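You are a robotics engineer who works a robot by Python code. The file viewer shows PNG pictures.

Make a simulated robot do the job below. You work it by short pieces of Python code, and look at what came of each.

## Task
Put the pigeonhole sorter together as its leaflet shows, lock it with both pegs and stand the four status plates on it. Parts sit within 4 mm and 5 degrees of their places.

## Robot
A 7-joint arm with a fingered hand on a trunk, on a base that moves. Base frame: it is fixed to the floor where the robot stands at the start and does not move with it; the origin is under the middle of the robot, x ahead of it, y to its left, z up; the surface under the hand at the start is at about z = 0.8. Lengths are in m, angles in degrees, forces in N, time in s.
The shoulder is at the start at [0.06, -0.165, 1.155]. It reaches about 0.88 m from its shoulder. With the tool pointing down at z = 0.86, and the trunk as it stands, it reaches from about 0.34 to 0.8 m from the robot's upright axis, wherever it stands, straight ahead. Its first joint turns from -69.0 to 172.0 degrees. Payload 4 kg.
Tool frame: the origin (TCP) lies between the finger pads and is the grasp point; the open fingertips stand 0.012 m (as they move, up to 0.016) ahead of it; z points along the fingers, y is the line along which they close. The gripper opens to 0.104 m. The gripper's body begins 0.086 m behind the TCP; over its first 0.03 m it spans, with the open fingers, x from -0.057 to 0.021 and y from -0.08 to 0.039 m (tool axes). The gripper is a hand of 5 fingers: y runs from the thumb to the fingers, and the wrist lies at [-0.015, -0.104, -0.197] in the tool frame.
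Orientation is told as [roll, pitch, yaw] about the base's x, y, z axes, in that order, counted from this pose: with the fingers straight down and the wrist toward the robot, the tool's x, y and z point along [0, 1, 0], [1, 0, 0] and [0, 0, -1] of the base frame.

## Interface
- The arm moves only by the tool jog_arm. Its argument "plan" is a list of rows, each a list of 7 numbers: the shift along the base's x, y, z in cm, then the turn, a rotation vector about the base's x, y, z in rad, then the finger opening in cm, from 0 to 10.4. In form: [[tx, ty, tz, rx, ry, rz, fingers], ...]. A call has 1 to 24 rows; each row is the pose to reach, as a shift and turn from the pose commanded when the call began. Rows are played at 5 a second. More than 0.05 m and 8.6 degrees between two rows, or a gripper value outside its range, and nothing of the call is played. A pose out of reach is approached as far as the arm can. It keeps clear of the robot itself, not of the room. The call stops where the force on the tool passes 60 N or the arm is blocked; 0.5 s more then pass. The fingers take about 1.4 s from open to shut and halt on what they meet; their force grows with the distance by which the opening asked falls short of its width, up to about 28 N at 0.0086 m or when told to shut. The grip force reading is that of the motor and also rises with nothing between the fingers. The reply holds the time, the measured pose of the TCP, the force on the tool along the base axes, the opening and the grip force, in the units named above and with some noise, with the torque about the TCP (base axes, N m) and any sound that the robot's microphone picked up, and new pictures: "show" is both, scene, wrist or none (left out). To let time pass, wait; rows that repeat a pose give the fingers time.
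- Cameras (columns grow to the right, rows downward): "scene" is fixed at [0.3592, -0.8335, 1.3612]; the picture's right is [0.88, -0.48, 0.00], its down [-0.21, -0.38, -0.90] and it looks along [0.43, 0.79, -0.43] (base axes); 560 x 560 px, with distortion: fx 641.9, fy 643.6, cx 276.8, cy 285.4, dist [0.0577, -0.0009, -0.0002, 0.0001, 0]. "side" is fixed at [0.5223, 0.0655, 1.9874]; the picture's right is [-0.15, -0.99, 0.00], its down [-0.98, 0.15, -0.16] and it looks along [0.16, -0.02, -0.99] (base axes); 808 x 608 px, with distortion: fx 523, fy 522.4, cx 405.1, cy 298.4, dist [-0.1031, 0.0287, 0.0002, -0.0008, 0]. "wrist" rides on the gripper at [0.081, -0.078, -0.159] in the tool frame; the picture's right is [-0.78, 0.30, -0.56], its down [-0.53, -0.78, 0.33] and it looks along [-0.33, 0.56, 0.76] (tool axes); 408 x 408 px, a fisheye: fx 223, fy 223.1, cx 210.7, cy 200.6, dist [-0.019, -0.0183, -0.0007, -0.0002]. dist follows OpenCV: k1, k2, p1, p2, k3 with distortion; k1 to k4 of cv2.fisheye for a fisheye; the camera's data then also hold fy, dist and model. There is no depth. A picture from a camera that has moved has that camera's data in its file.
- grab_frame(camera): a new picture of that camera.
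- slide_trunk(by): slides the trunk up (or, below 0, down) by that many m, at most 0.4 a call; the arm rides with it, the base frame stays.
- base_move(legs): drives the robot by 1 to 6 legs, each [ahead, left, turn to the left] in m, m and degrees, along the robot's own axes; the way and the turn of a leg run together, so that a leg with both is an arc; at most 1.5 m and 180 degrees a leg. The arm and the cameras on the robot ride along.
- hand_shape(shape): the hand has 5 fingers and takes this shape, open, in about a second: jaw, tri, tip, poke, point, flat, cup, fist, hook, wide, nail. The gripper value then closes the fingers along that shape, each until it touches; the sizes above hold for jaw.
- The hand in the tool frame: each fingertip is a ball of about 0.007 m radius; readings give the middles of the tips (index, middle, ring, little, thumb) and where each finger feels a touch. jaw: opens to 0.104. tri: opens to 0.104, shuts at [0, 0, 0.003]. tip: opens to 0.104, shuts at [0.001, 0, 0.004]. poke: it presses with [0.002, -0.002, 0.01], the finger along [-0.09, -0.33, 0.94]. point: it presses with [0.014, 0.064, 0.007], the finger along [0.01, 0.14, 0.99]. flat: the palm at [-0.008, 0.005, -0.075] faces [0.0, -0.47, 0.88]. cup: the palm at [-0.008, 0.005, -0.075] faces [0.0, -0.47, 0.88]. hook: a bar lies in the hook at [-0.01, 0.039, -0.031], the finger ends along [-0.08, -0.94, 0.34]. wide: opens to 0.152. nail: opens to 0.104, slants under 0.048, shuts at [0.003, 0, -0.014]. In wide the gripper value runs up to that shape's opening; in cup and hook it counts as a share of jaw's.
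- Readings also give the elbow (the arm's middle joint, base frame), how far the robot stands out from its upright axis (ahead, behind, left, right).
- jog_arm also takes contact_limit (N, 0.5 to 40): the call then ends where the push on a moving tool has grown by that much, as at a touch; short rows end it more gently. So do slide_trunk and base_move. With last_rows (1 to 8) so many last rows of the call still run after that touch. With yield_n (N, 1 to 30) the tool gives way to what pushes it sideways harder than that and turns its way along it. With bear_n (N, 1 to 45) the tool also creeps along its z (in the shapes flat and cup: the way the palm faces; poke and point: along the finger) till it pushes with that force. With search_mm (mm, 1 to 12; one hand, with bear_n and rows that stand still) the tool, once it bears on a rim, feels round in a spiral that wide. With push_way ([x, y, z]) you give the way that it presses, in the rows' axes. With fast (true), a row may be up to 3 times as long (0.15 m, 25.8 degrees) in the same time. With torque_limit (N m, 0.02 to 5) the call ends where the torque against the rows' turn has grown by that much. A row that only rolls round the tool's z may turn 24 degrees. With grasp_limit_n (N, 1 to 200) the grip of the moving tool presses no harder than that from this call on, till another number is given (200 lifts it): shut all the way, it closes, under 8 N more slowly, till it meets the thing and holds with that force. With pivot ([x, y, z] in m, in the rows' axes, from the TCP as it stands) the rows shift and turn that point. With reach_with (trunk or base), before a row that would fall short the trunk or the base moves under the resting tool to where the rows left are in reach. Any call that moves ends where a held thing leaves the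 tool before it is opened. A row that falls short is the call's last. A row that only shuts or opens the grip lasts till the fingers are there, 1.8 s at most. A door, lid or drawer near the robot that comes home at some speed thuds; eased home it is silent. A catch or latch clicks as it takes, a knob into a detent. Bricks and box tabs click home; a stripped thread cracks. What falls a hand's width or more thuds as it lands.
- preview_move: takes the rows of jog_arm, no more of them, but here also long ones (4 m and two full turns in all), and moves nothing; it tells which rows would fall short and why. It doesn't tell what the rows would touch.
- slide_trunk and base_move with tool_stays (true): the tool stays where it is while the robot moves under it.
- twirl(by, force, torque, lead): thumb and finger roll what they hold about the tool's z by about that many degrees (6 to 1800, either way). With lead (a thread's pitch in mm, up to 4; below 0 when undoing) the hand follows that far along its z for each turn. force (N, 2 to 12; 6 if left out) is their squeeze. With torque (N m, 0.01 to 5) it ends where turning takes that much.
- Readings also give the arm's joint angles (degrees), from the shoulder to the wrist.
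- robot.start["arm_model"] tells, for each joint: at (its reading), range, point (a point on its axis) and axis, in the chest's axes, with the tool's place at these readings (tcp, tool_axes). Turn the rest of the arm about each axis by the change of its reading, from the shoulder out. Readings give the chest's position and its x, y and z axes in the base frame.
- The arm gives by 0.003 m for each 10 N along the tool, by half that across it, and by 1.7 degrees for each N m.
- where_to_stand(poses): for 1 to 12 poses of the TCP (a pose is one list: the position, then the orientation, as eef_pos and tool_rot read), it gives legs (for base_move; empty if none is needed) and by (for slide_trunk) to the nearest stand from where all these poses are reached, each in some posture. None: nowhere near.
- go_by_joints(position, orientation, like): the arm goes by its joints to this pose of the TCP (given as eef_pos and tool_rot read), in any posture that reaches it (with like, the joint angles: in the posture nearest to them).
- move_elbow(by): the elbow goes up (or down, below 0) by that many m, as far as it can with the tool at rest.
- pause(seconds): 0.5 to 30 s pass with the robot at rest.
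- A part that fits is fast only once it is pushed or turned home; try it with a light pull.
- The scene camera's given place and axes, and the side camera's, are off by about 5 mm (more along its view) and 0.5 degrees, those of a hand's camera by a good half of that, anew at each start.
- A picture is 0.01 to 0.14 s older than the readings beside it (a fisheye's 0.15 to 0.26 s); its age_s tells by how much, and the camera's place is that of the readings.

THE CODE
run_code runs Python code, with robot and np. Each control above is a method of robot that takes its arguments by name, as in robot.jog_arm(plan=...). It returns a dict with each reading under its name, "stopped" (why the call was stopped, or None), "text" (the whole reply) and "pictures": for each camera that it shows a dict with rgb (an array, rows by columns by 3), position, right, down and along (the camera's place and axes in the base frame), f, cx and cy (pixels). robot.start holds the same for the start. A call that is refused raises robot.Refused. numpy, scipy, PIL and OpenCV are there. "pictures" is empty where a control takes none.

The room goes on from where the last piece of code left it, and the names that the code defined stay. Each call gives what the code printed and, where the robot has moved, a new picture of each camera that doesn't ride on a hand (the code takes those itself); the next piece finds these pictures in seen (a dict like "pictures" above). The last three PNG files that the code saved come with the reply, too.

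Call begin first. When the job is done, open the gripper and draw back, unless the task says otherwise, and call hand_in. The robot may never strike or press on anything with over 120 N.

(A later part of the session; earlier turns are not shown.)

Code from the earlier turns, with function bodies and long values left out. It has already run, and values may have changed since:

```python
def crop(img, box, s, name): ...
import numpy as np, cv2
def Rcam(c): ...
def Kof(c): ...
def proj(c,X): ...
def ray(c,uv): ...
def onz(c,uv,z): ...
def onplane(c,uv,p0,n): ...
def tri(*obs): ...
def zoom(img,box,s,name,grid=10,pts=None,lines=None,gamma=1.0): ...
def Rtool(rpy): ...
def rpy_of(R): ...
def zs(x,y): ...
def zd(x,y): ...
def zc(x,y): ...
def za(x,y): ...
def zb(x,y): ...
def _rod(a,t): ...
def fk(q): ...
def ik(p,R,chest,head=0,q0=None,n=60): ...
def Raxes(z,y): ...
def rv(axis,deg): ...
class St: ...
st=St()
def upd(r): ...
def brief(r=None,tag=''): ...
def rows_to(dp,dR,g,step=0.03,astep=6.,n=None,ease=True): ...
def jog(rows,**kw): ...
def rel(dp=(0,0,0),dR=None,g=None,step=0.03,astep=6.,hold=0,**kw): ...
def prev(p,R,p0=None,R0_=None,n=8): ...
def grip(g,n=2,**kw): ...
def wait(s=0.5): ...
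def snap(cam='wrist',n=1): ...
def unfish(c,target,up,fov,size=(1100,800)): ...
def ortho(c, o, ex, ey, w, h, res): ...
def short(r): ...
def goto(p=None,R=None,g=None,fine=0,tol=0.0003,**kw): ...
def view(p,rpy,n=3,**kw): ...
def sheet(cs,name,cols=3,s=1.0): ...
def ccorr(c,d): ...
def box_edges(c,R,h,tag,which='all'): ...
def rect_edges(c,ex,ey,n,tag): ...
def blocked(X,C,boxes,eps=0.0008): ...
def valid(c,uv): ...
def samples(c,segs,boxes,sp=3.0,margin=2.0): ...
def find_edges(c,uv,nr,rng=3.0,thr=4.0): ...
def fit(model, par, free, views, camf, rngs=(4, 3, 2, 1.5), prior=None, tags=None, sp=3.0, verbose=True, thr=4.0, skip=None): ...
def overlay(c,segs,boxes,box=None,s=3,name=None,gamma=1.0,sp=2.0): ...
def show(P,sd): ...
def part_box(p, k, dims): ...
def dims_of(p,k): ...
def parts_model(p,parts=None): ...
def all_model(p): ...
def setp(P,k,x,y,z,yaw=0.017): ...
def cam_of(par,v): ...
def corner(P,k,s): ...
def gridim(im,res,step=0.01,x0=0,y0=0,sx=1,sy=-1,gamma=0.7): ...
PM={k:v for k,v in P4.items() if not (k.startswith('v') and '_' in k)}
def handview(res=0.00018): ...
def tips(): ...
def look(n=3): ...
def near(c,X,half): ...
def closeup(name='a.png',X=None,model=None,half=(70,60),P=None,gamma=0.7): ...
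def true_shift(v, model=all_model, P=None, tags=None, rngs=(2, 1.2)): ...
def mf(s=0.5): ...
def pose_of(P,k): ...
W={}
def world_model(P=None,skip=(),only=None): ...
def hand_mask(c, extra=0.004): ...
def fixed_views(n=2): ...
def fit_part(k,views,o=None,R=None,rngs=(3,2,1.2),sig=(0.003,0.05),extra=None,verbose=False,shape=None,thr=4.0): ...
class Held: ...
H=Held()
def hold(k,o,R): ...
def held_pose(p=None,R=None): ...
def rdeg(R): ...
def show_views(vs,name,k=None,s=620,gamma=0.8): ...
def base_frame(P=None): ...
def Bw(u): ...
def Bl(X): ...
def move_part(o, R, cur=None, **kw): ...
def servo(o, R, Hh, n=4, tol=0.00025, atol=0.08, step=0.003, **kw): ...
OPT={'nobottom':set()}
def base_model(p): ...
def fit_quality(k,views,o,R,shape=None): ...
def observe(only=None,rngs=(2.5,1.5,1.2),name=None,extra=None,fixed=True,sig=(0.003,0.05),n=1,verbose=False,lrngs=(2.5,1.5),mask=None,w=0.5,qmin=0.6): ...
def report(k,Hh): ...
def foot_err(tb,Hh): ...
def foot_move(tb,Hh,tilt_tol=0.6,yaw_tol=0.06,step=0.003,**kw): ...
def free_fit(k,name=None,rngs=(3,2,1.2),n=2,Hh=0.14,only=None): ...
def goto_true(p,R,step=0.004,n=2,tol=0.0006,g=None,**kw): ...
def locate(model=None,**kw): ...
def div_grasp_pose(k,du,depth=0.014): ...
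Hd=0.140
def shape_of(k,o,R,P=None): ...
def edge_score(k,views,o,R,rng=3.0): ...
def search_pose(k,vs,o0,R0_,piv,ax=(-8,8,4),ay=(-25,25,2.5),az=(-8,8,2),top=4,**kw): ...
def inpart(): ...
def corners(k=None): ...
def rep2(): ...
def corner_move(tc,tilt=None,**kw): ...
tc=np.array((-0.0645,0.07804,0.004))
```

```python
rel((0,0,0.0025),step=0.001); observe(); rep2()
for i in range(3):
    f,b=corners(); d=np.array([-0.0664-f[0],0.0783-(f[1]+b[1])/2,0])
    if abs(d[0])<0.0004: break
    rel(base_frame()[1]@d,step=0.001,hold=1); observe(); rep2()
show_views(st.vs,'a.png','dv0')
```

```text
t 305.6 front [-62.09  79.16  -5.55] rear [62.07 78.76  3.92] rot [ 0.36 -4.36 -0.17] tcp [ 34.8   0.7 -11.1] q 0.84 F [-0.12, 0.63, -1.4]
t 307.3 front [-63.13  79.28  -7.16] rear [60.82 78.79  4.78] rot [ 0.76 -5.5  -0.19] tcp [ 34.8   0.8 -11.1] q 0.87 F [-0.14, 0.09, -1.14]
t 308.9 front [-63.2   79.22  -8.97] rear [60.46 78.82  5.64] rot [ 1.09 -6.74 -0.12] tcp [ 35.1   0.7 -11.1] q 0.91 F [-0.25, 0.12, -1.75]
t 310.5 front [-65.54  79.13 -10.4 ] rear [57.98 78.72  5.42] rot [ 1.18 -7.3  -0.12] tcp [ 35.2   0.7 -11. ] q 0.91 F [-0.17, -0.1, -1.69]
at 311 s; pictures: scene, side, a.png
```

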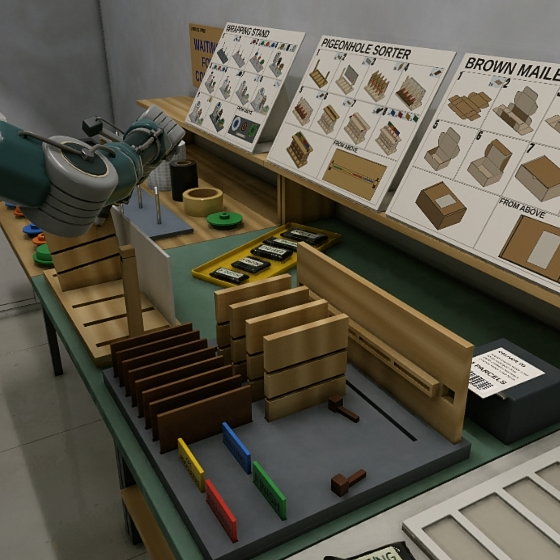

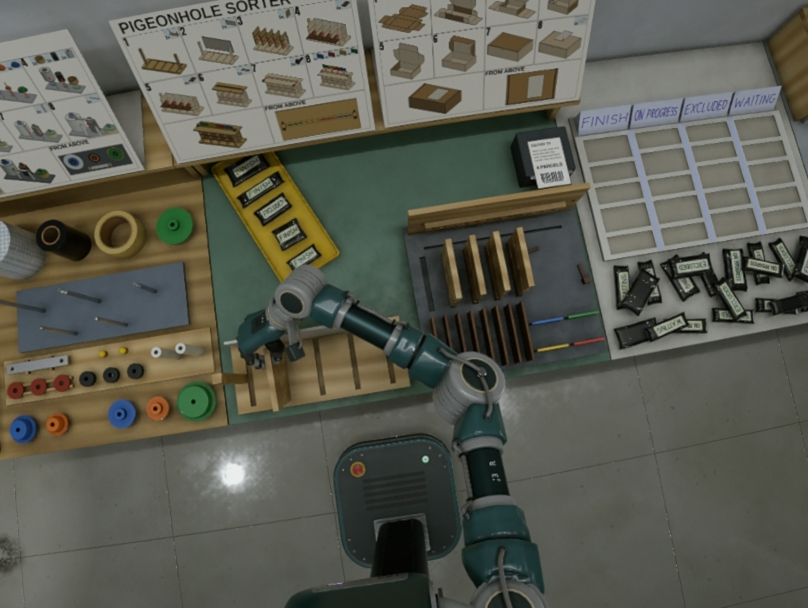

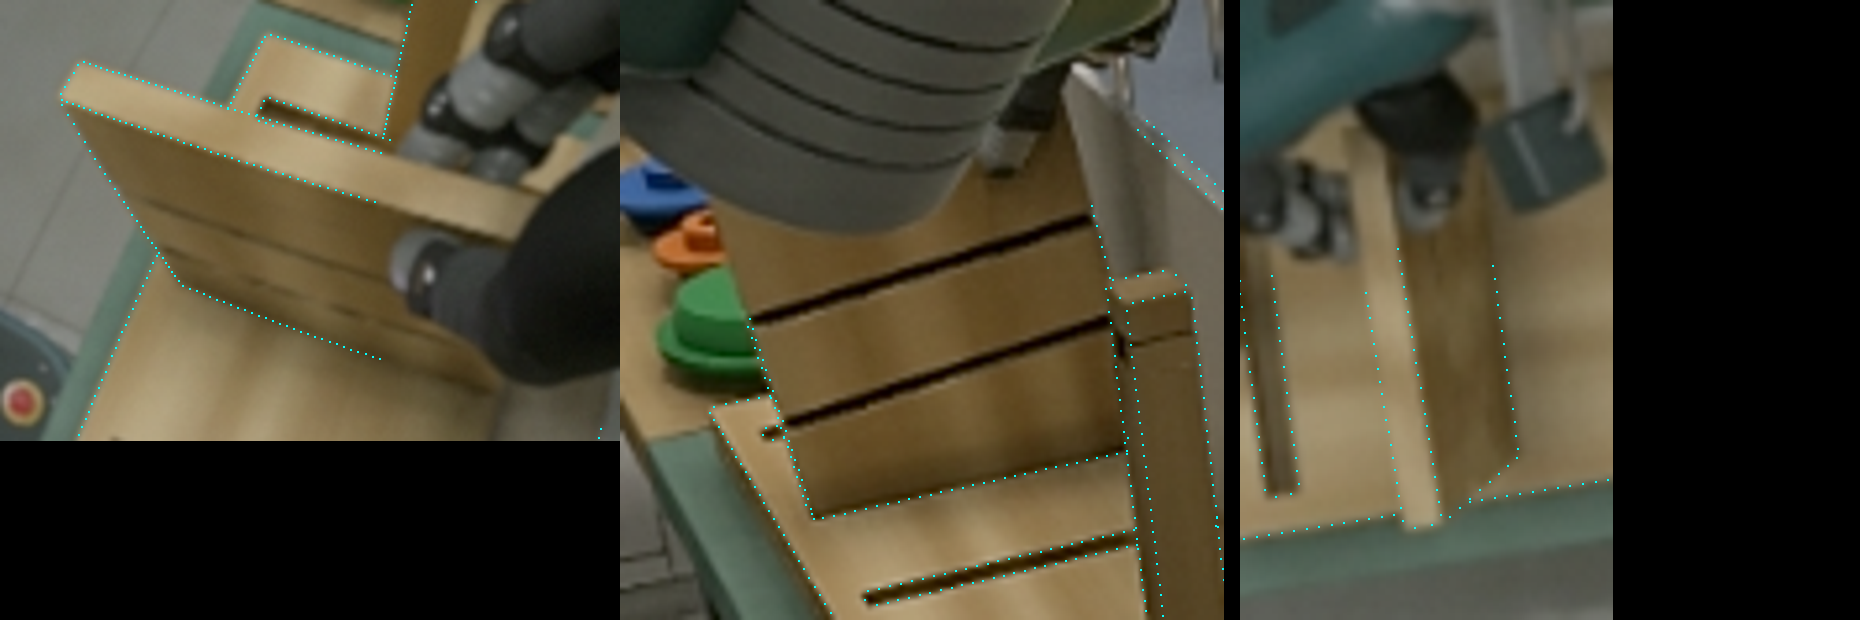

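```python
def tcp_for(corner,tilt,tp_in):
    RB=base_frame()[1]; Rn=RB@rv((0,1,0),tilt)
    return Bw(corner)+Rn@(np.array(tp_in)-np.array([-PM['dL']/2,0,-Hd]))
for tilt in (-5.5,-4,-2.5,-1,0):
    p=tcp_for((-0.0670,0.07804,-0.0104),tilt,inpart()/1000)
    rel(p-st.tp,step=0.0007,hold=1); observe(); rep2()
    if st.r['mean force'][2]>4: break
show_views(st.vs,'a.png','dv0')
```

```text
t 312.7 front [-65.74  78.83 -10.42] rear [58.1  78.88  2.62] rot [ 0.2  -6.01  0.03] tcp [ 34.9   0.8 -11.4] q 0.85 F [1.14, -0.21, 0.68]
t 315.0 front [-65.81  78.75 -10.84] rear [58.26 78.35 -0.23] rot [ 0.53 -4.89 -0.16] tcp [ 35.1   0.8 -11.5] q 0.91 F [2.18, 0.09, 1.45]
t 317.6 front [-66.15  78.8  -11.08] rear [58.24 78.35 -5.28] rot [ 0.29 -2.67 -0.2 ] tcp [ 35.3   0.7 -11.5] q 0.86 F [1.77, -0.05, 2.11]
t 319.8 front [-66.45  78.76 -10.83] rear [58.05 78.86 -8.26] rot [-0.05 -1.18  0.05] tcp [ 35.2   0.7 -11.5] q 0.82 F [1.27, 0.45, 1.51]
t 321.5 front [-66.56  78.81 -10.72] rear [ 57.97  78.45 -10.38] rot [ 0.34 -0.16 -0.16] tcp [ 35.3   0.7 -11.4] q 0.84 F [-0.15, -0.19, 0.47]
at 322 s; pictures: scene, side, a.png
```

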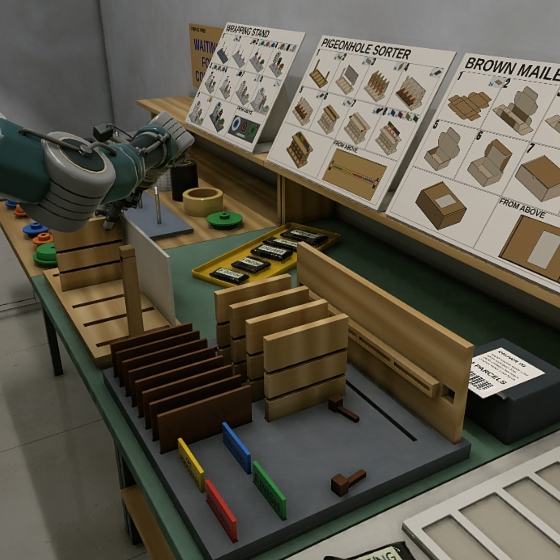

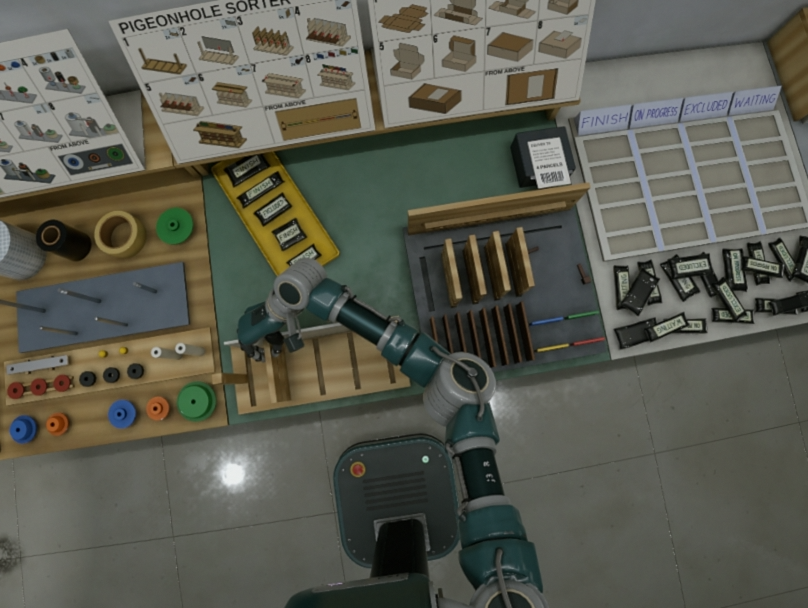

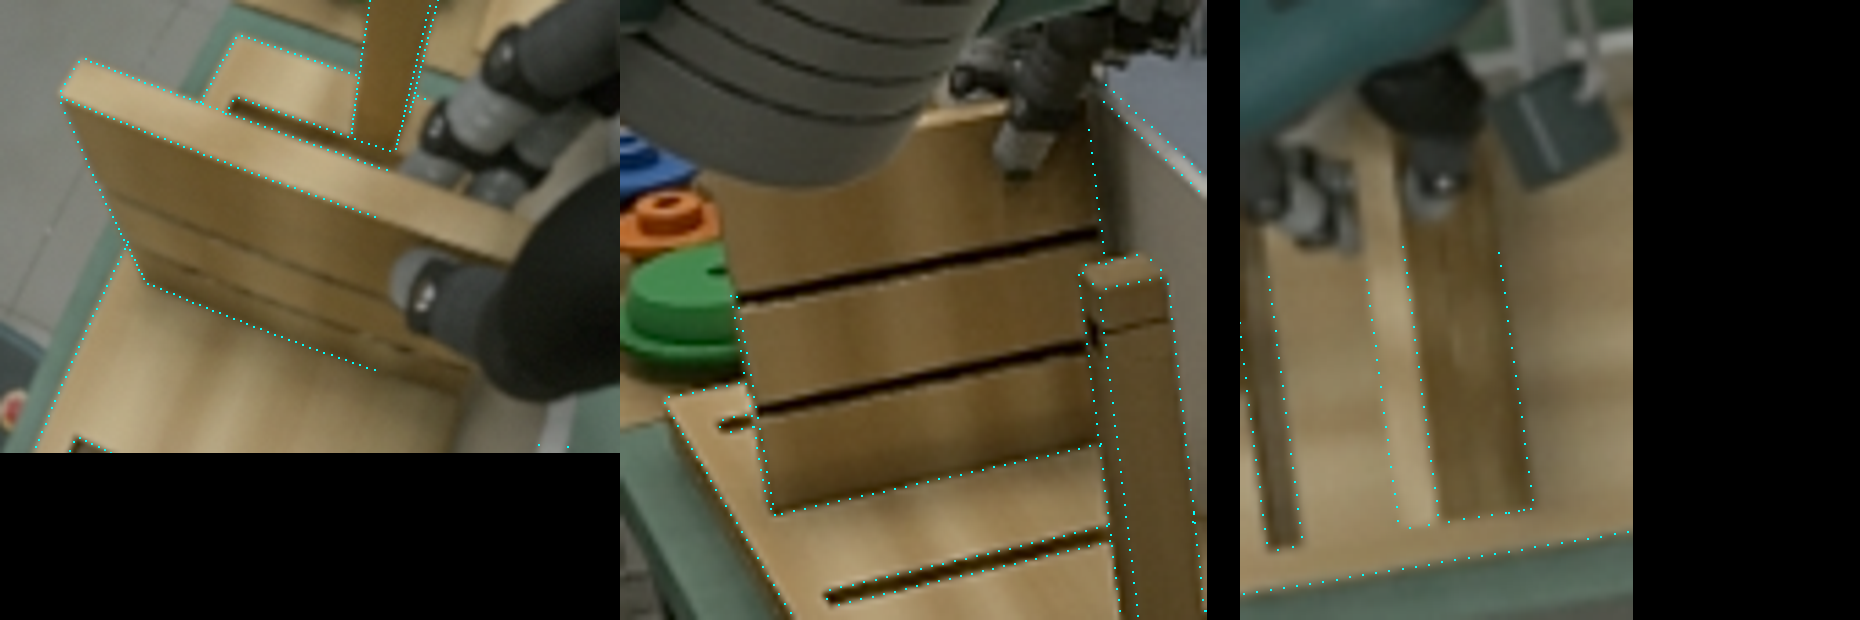

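```python
grip(2.6); brief(); rel((0,0,0.04),step=0.008); rel((0,0,0.06),step=0.02); H.k=None
def check_base(update=False):
    vs=fixed_views(3); ks=['bx','by','byaw']
    _,occ=world_model()
    def mdl(q):
        s,b=base_model(q); return s,b+occ[3:]
    Q,sd,_=fit(mdl,PM,ks,vs,cam_of,rngs=(2,1.2),verbose=False,prior={'bx':0.005,'by':0.005,'byaw':0.02})
    print('base shift mm/mrad',[round((Q[k]-PM[k])*1000,2) for k in ks],[round(sd[k]*1000,2) for k in ks])
    return Q
free_fit('dv0','a.png'); Q=check_base()
```

```text
p [0.6191, 0.33, 0.941] rot [24.9, -2.0, 89.3] F [0.4, -1.2, 0.2] M [-0.01, -0.01, 0.06] w 0.0243 gf 0.1 | mean force: [0.0, -0.04, 0.24] ; joints allow a turn about the tool's z of: [150.0, -30.0]
dv0 top [ -4.8  77.5 130.1] foot [-4.5 78.4 -9.9] rot [ 0.36 -0.13 -0.23] q 0.82
base shift mm/mrad [np.float64(0.02), np.float64(0.02), np.float64(-0.28)] [np.float64(0.18), np.float64(0.2), np.float64(1.27)]
at 327 s; pictures: scene, side, a.png
```

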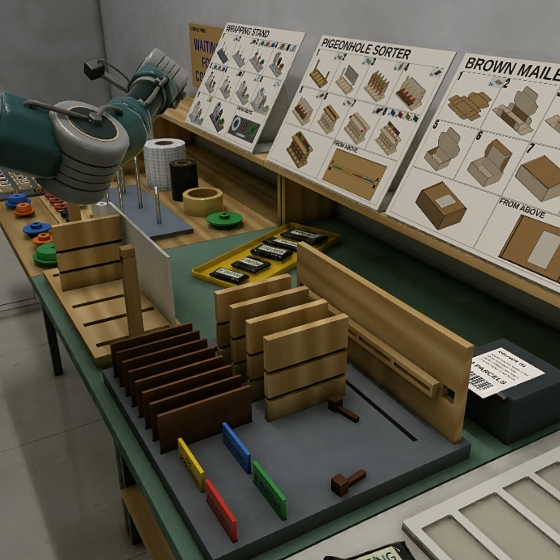

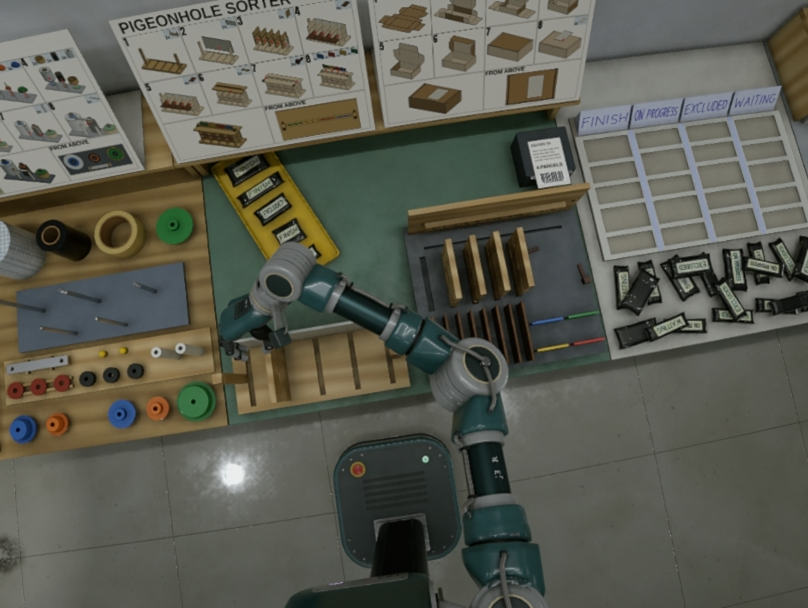

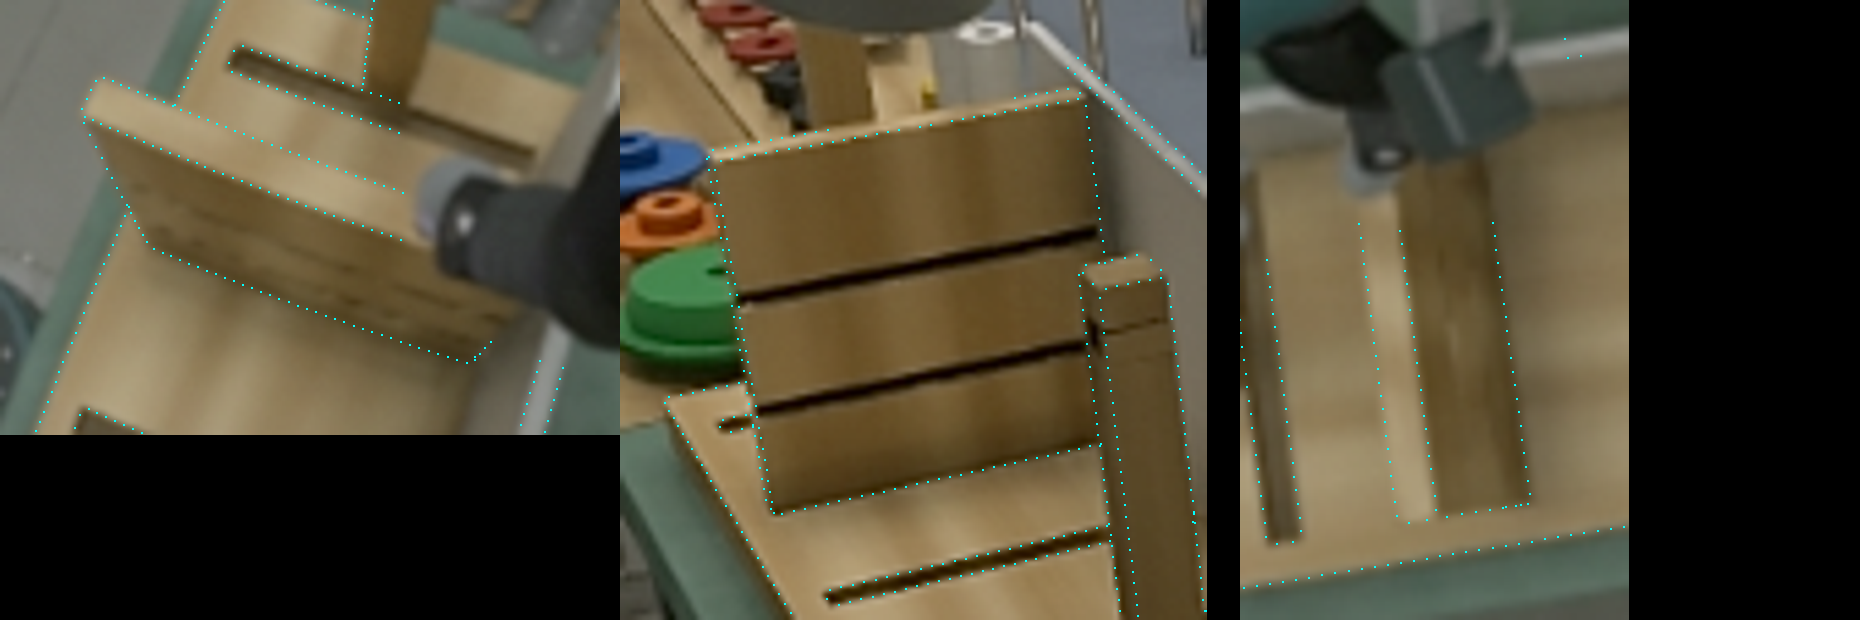

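```python
def pick_div(k,du,depth=0.016,tilt=0,force=16):
    o,R=W[k]; yaw=rdeg(R)[2]; p=o+R@np.array([du,0,-depth]); Rg=rv(R[:,1],tilt)@Rtool((0,0,90+yaw))
    if st.p[2]<1.06: rel((0,0,1.06-st.p[2]))
    goto(p+[0,0,0.125],Rg,g=2.4); print(st.r['joint angles'],st.r['elbow'])
    goto(p+[0,0,0.035],Rg,step=0.015); goto_true(p+[0,0,0.03],Rg)
    r=rel(p-st.tp-[0,0,0.0005],step=0.003,contact_limit=4); locate(); print('at',np.round((st.tp-p)*1000,1),r['stopped'])
    if np.abs(st.tp-p).max()>0.003: raise RuntimeError('off')
    grip(0.0,n=2,grasp_limit_n=force); brief(); hold(k,*W[k])
pick_div('dv1',0.034,tilt=8,force=16)
rel((0,0,0.009),step=0.001)
for i in range(5): observe(w=1.0); rep2()
```

```text
[74.0, 31.5, -56.5, 43.3, 100.4, -98.3, -77.3] [0.4904, -0.1797, 1.2318]
at [ 0.2 -0.3 -0.4] None
 p [0.7707, -0.0629, 0.9357] rot [7.9, 0.0, 91.3] F [0.5, 0.8, 0.4] M [0.0, 0.02, -0.03] w 0.0047 gf 15.8 | mean force: [-0.04, -0.08, 0.44] ; touch: [[0.0095, 0.005, 0.0051], [-0.0103, 0.005, 0.0039], -, -, [0.0003, -0.0075, 0.003]] ; joints allow a turn about the tool's z of: [210.0, 0.0]
t 344.1 front [  78.94 -317.08   -5.43] rear [ 203.42 -315.92   -2.54] rot [ 1.55 -1.32  0.55] tcp [ 35.2   1.8 -16.6] q 0.89 F [-0.32, -0.3, -1.14]
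t 345.1 front [  79.22 -316.63   -5.46] rear [ 203.7  -315.52   -2.32] rot [ 1.8  -1.43  0.54] tcp [ 35.    1.9 -16.8] q 0.93 F [-0.15, 0.13, -1.05]
t 346.1 front [  79.04 -317.15   -5.33] rear [ 203.53 -315.94   -2.55] rot [ 1.54 -1.27  0.57] tcp [ 34.9   1.9 -16.6] q 0.94 F [-0.38, 0.21, -1.48]
t 347.1 front [  79.08 -317.16   -5.07] rear [ 203.59 -316.75   -3.02] rot [ 1.28 -0.94  0.2 ] tcp [ 33.9   2.  -16.3] q 0.93 F [-0.27, 0.14, -1.68]
t 348.1 front [  79.05 -317.23   -5.06] rear [ 203.56 -316.8    -3.06] rot [ 1.24 -0.92  0.21] tcp [ 33.9   2.  -16.2] q 0.94 F [-0.13, 0.27, -1.57]
at 348 s; pictures: scene, side
```

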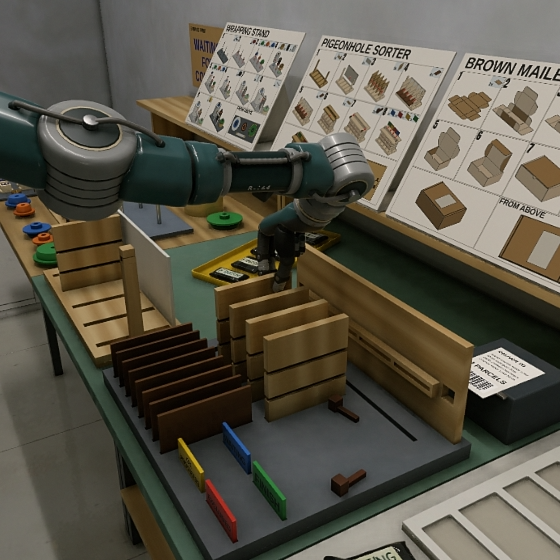

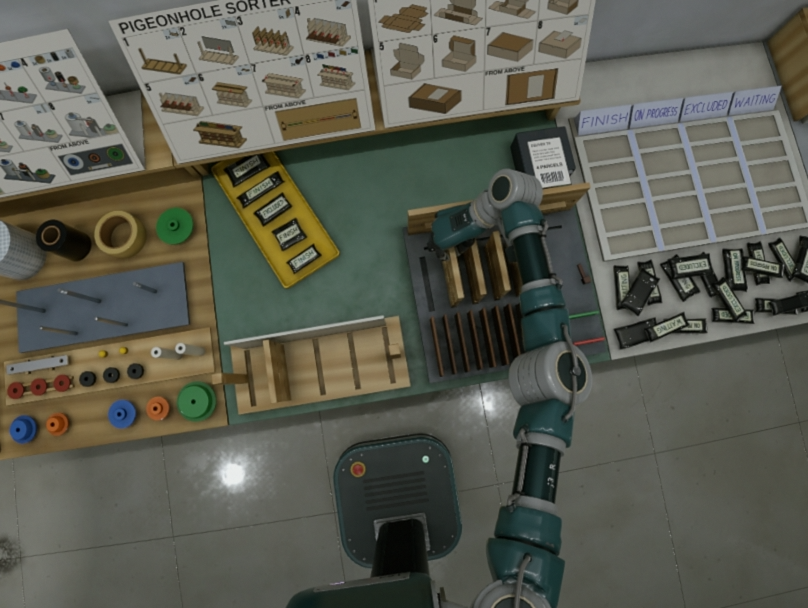

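```python
rel((0,0,0.014),step=0.002)
for i in range(5): observe(w=1.0,rngs=(4,2.5,1.2)); rep2()
print(st.r['fingertips'])
```

```text
t 351.0 front [  83.13 -314.82    4.7 ] rear [ 207.45 -310.61   10.48] rot [ 3.32 -2.6   2.02] tcp [ 33.6   1.5 -14.6] q 0.63 F [-0.22, 0.05, -1.2]
t 352.0 front [  88.57 -317.02    2.26] rear [ 212.54 -313.15   13.4 ] rot [ 2.44 -5.1   1.89] tcp [ 33.8   2.1 -16. ] q 0.93 F [-0.17, 0.34, -1.36]
t 353.0 front [  88.65 -317.17    2.23] rear [ 212.6  -313.31   13.47] rot [ 2.37 -5.14  1.88] tcp [ 33.8   2.1 -16.1] q 0.93 F [-0.02, 0.0, -1.37]
t 354.0 front [  88.52 -317.15    2.2 ] rear [ 212.41 -311.77   13.59] rot [ 2.88 -5.18  2.61] tcp [ 34.1   2.1 -16.1] q 0.93 F [0.01, 0.28, -1.14]
t 355.0 front [  88.53 -317.03    2.18] rear [ 212.41 -311.75   13.61] rot [ 2.93 -5.21  2.57] tcp [ 34.1   2.1 -16.1] q 0.92 F [-0.18, 0.11, -1.51]
[[0.0079, 0.0081, 0.004], [-0.0091, 0.009, 0.004], [-0.0248, -0.0036, -0.0663], [-0.0368, -0.0051, -0.071], [-0.0005, -0.0133, 0.0029]]
at 355 s; pictures: scene, side
```

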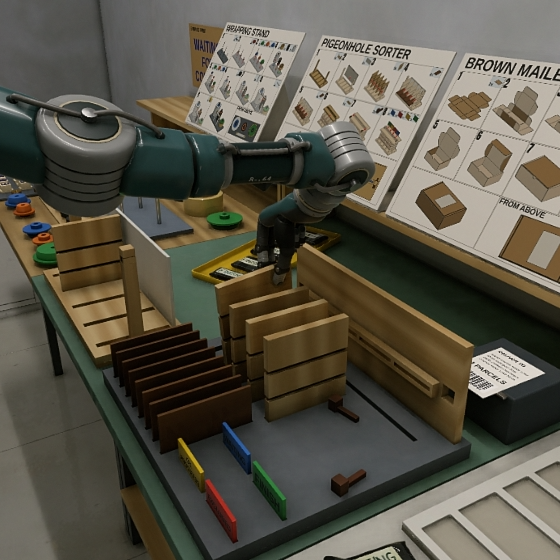

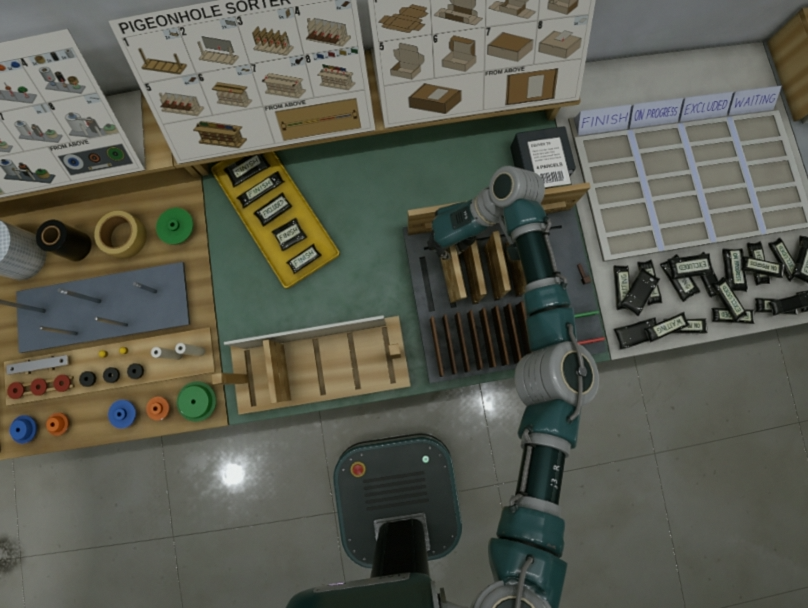

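```python
rel((0,0,0.02),step=0.004); observe(rngs=(4,2.5,1.2)); rep2()
rel((0,0,0.17),step=0.012); observe(rngs=(4,2.5,1.2)); rep2()
goto(Bw((0.02,0.128,0.335)),step=0.015); observe(rngs=(4,2.5,1.2)); rep2(); print(st.r['joint angles'],st.r['tool_rot'])
```

```text
t 356.9 front [  87.5  -318.73   23.14] rear [ 211.5  -314.42   33.68] rot [ 1.8  -4.82  2.06] tcp [ 34.2   2.1 -16.3] q 0.89 F [0.16, -0.16, -1.62]
t 360.9 front [  87.48 -319.96  192.68] rear [ 211.47 -315.74  203.46] rot [ 1.59 -4.94  2.01] tcp [ 34.6   1.9 -15.6] q 0.68 F [0.11, -0.37, -1.54]
t 369.1 front [-64.08 131.91 197.47] rear [ 59.57 136.06 211.66] rot [ 3.05 -6.49  2.09] tcp [ 34.7   1.5 -13.6] q 0.89 F [-0.12, -0.06, -1.57]
[77.9, 1.0, -65.1, 79.5, 90.3, -77.9, -14.7] [8.1, -0.1, 91.3]
at 369 s; pictures: scene, side
```

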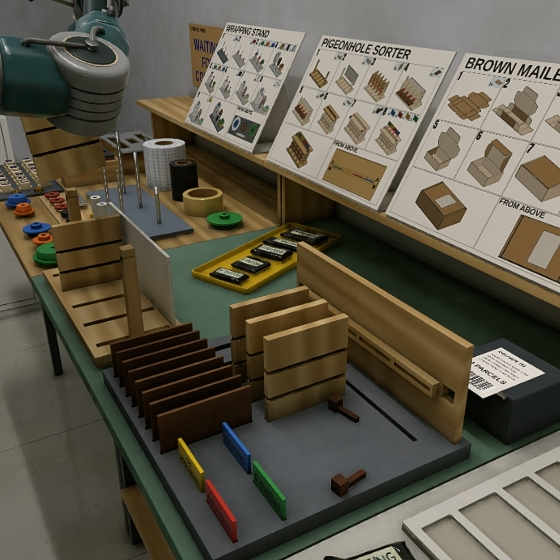

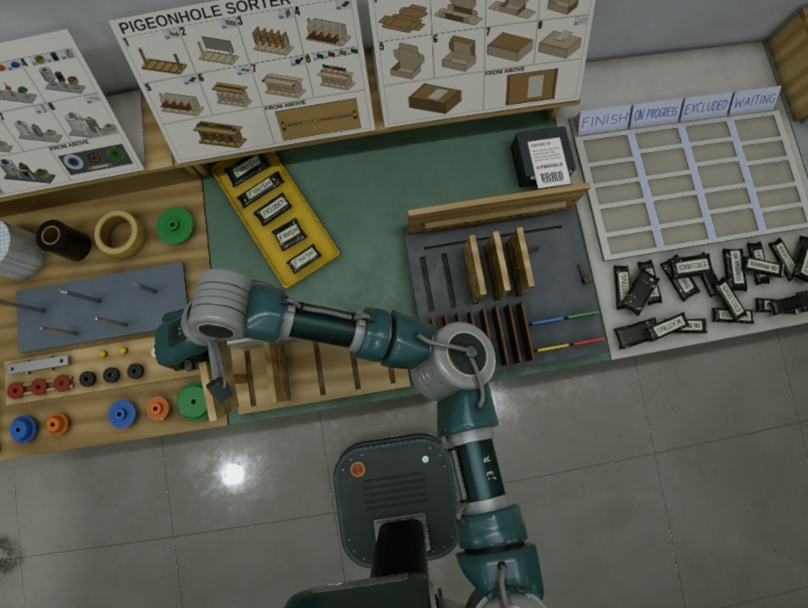

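```python
corner_move((-0.070,0.140,0.185),tilt=0.0,step=0.005,astep=1.5)
for i in range(3): observe(w=1.0,rngs=(4,2.5,1.2)); rep2()
corner_move((-0.068,0.143,0.075),step=0.008); observe(rngs=(4,2.5,1.2),name='a.png'); rep2(); print(Bl(st.tp),st.r['tool_rot'],st.r['joint angles'])
```

```text
t 371.7 front [-67.74 133.72 184.27] rear [ 56.69 138.28 185.75] rot [-1.21 -0.7   2.09] tcp [ 35.3   1.4 -13.7] q 0.89 F [0.19, 0.18, -1.42]
t 372.7 front [-67.75 133.46 184.16] rear [ 56.68 138.06 185.59] rot [-1.26 -0.68  2.11] tcp [ 35.3   1.4 -13.6] q 0.85 F [-0.01, 0.0, -1.22]
t 373.7 front [-67.48 134.8  183.92] rear [ 56.99 137.8  186.01] rot [-1.21 -0.98  1.37] tcp [ 35.6   1.5 -13.9] q 0.85 F [-0.07, -0.2, -1.02]
t 378.0 front [-68.73 141.87  75.7 ] rear [ 55.77 142.19  78.22] rot [ 0.02 -1.16  0.15] tcp [ 35.5   1.7 -13.8] q 0.87 F [0.02, -0.12, -1.46]
[0.0265 0.1437 0.2038] [14.5, 2.1, 88.0] [72.9, -0.6, -79.4, 68.7, 95.4, -65.4, -20.6]
at 378 s; pictures: scene, side, a.png
```

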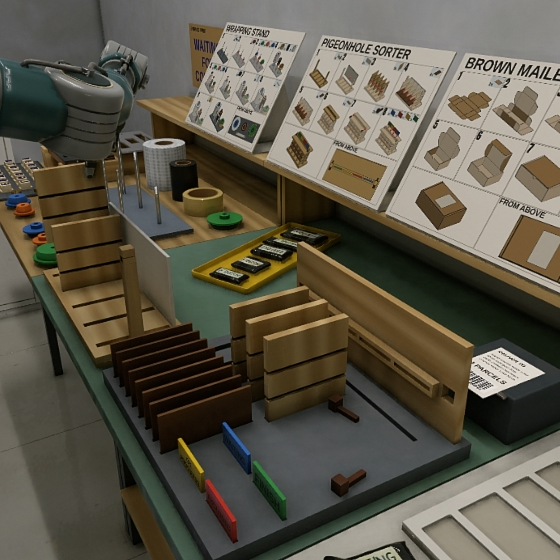

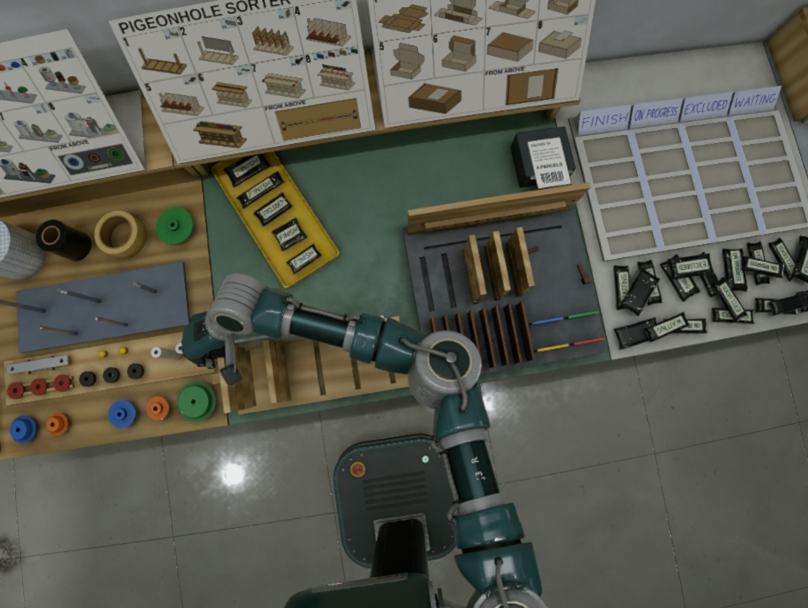

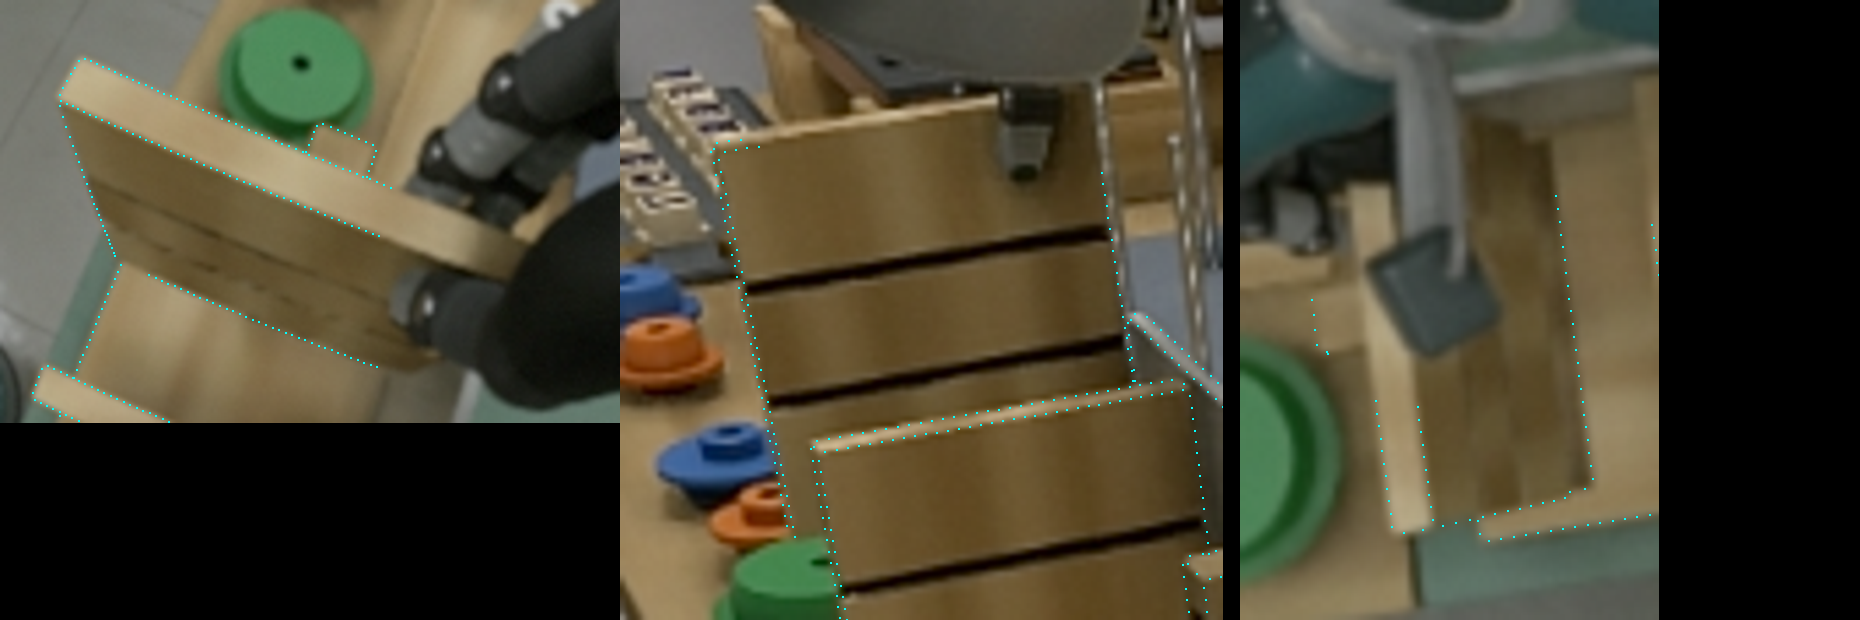

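```python
r=corner_move((-0.066,0.149,0.02),step=0.004,contact_limit=3); print(r['stopped']); observe(); rep2()
assert not r['stopped']
r=corner_move((-0.066,0.152,0.004),tilt=-1.5,step=0.002,contact_limit=3); print(r['stopped']); observe(); rep2()
assert not r['stopped']
def align_corner(tc,tilt=None,n=6,tol=0.00035):
    tc=np.array(tc)
    for i in range(n):
        corner_move(tc,tilt=tilt,step=0.002,hold=1); observe(); rep2(); f,b=corners()
        if abs(f[1]-tc[1])<tol and abs(f[0]-tc[0])<0.0006 and abs(b[1]-tc[1])<0.0008: return True
    return False
print(align_corner((-0.0658,0.1561,0.003),tilt=-1.5)); show_views(st.vs,'a.png','dv1')
```

```text
None
t 381.9 front [-66.5  147.97  21.12] rear [ 58.01 149.02  22.82] rot [ 0.41 -0.78  0.49] tcp [ 35.3   2.  -15.2] q 0.83 F [-0.03, -0.23, -1.35]
None
t 384.5 front [-66.49 152.98   5.78] rear [ 58.01 152.72   8.22] rot [ 0.31 -1.12 -0.12] tcp [ 35.2   2.  -15.3] q 0.86 F [-0.01, 0.2, -1.13]
t 385.9 front [-67.72 152.12   3.58] rear [ 56.44 161.39   5.51] rot [ 1.22 -0.84  4.28] tcp [ 35.6   2.1 -15.4] q 0.81 F [-0.02, 0.39, -1.09]
t 387.0 front [-65.08 157.92   1.33] rear [ 59.36 158.63   5.74] rot [ 0.99 -2.03  0.34] tcp [ 36.4   2.4 -15. ] q 0.79 F [0.45, -0.2, -1.45]
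t 388.1 front [-65.9  154.16   3.5 ] rear [ 58.52 156.88   7.76] rot [ 0.55 -1.95  1.26] tcp [ 36.9   3.1 -15.8] q 0.88 F [0.02, 0.07, -1.6]
t 389.3 front [-63.38 158.03   1.98] rear [ 61.03 156.15   7.22] rot [ 0.41 -2.42 -0.86] tcp [ 37.1   3.3 -16. ] q 0.88 F [-0.1, -0.22, -1.36]
t 390.3 front [-64.67 156.64   2.28] rear [ 59.79 155.28   6.17] rot [-0.03 -1.79 -0.63] tcp [ 37.1   3.5 -16.1] q 0.87 F [0.11, 0.01, -1.07]
t 391.3 front [-66.36 156.52   2.99] rear [ 58.12 155.98   6.14] rot [ 0.17 -1.45 -0.25] tcp [ 37.1   3.5 -16.2] q 0.86 F [0.03, -0.5, -1.17]
False
at 391 s; pictures: scene, side, a.png
```

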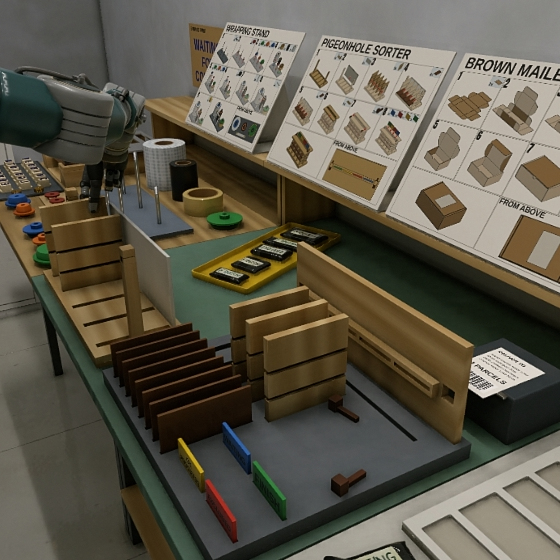

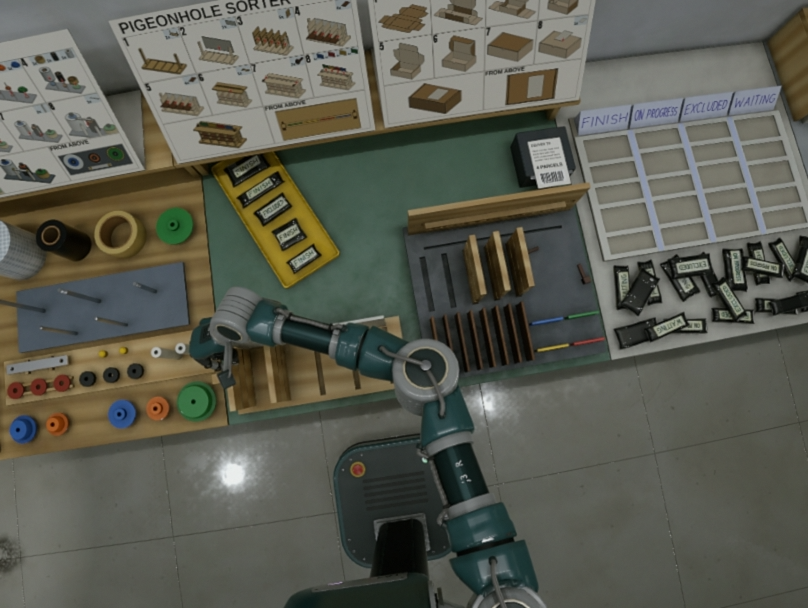

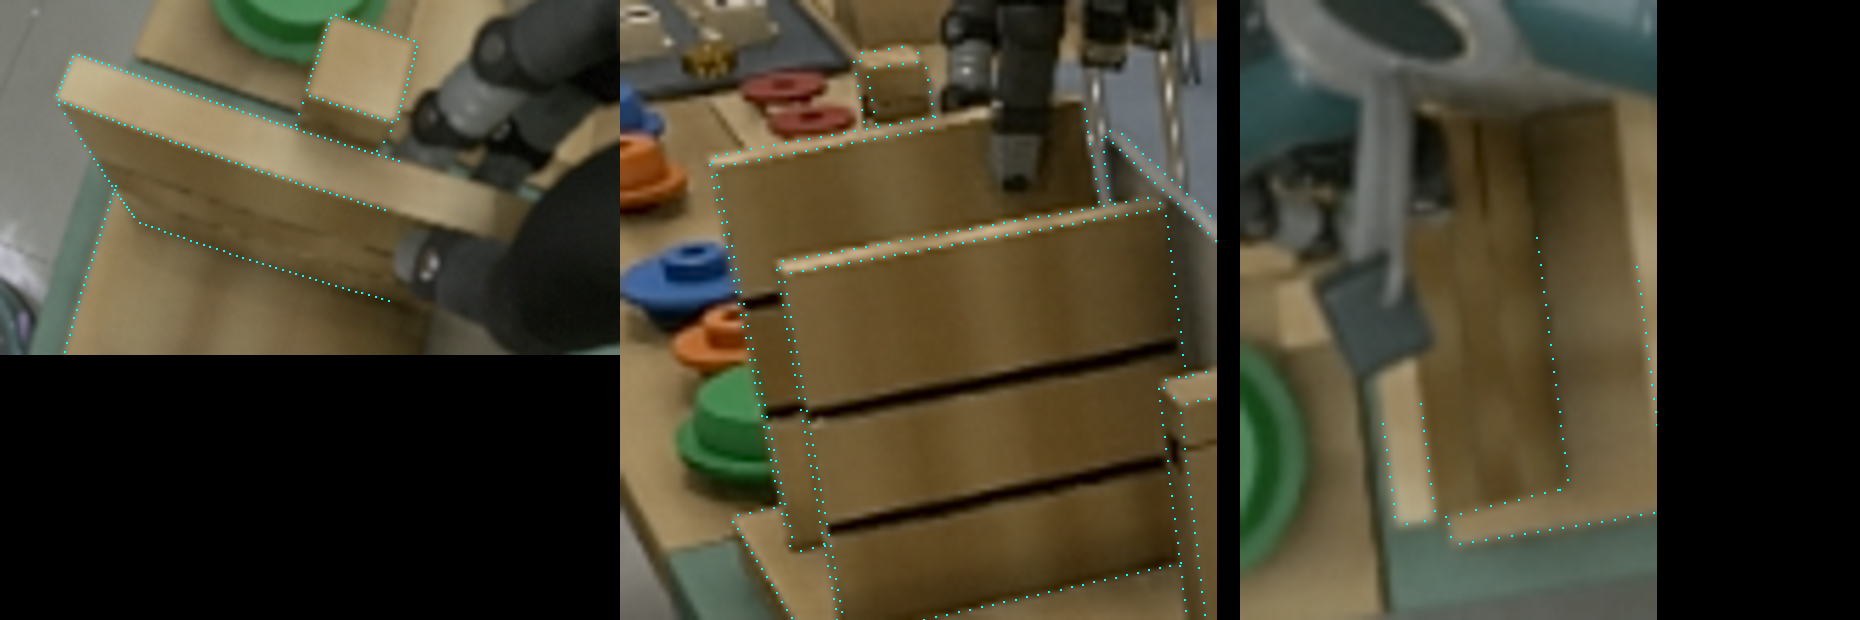

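```python
r=rel((0,0,-0.008),step=0.0008,contact_limit=3); print(r['stopped']); observe(); rep2()
```

```text
None
t 394.0 front [-65.79 157.26  -5.21] rear [ 58.68 156.86  -1.51] rot [ 0.34 -1.7  -0.18] tcp [ 37.4   3.3 -16. ] q 0.87 F [-0.19, -1.18, -1.5]
at 394 s; pictures: scene, side
```

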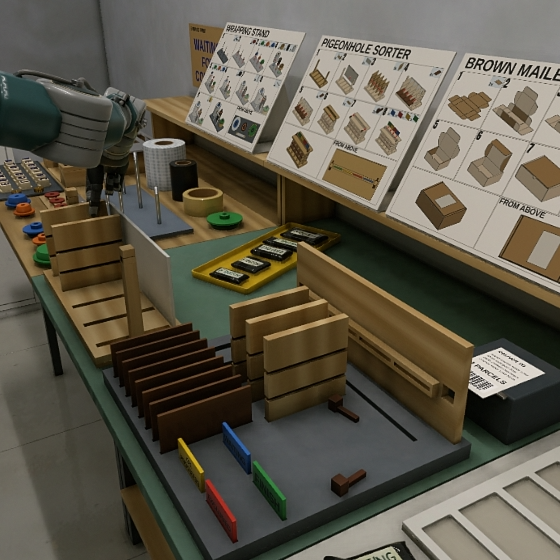

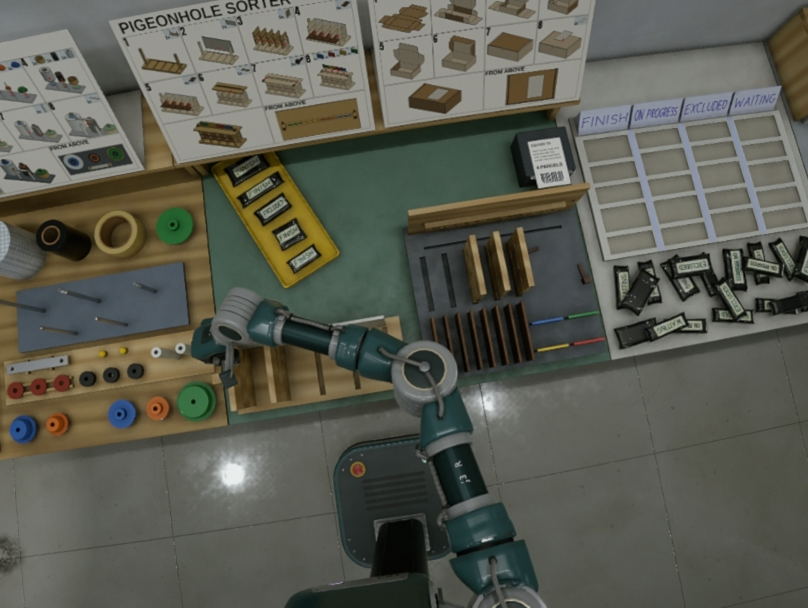

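```python
def seat_div(v,n=4):
    for i in range(n):
        f,b=corners()
        if max(f[2],b[2])<-0.0096 and st.r['mean force'][2]>0: return True
        p=tcp_for((-0.0664,v,-0.0112),0,inpart()/1000); d=p-st.tp
        d=base_frame()[1].T@d; d[1]=np.clip(d[1],-0.0007,0.0007); d[2]=min(d[2],-0.001)
        r=rel(base_frame()[1]@d,step=0.0007,contact_limit=5); observe(); rep2()
    f,b=corners()
    return max(f[2],b[2])<-0.0094
print(seat_div(0.1561)); show_views(st.vs,'a.png','dv1')
```

```text
t 397.5 front [-66.48 156.23 -10.29] rear [ 58.04 156.04  -9.93] rot [-0.01 -0.17 -0.09] tcp [ 37.3   3.1 -16.3] q 0.89 F [-0.13, -1.79, 2.16]
True
at 398 s; pictures: scene, side, a.png
```

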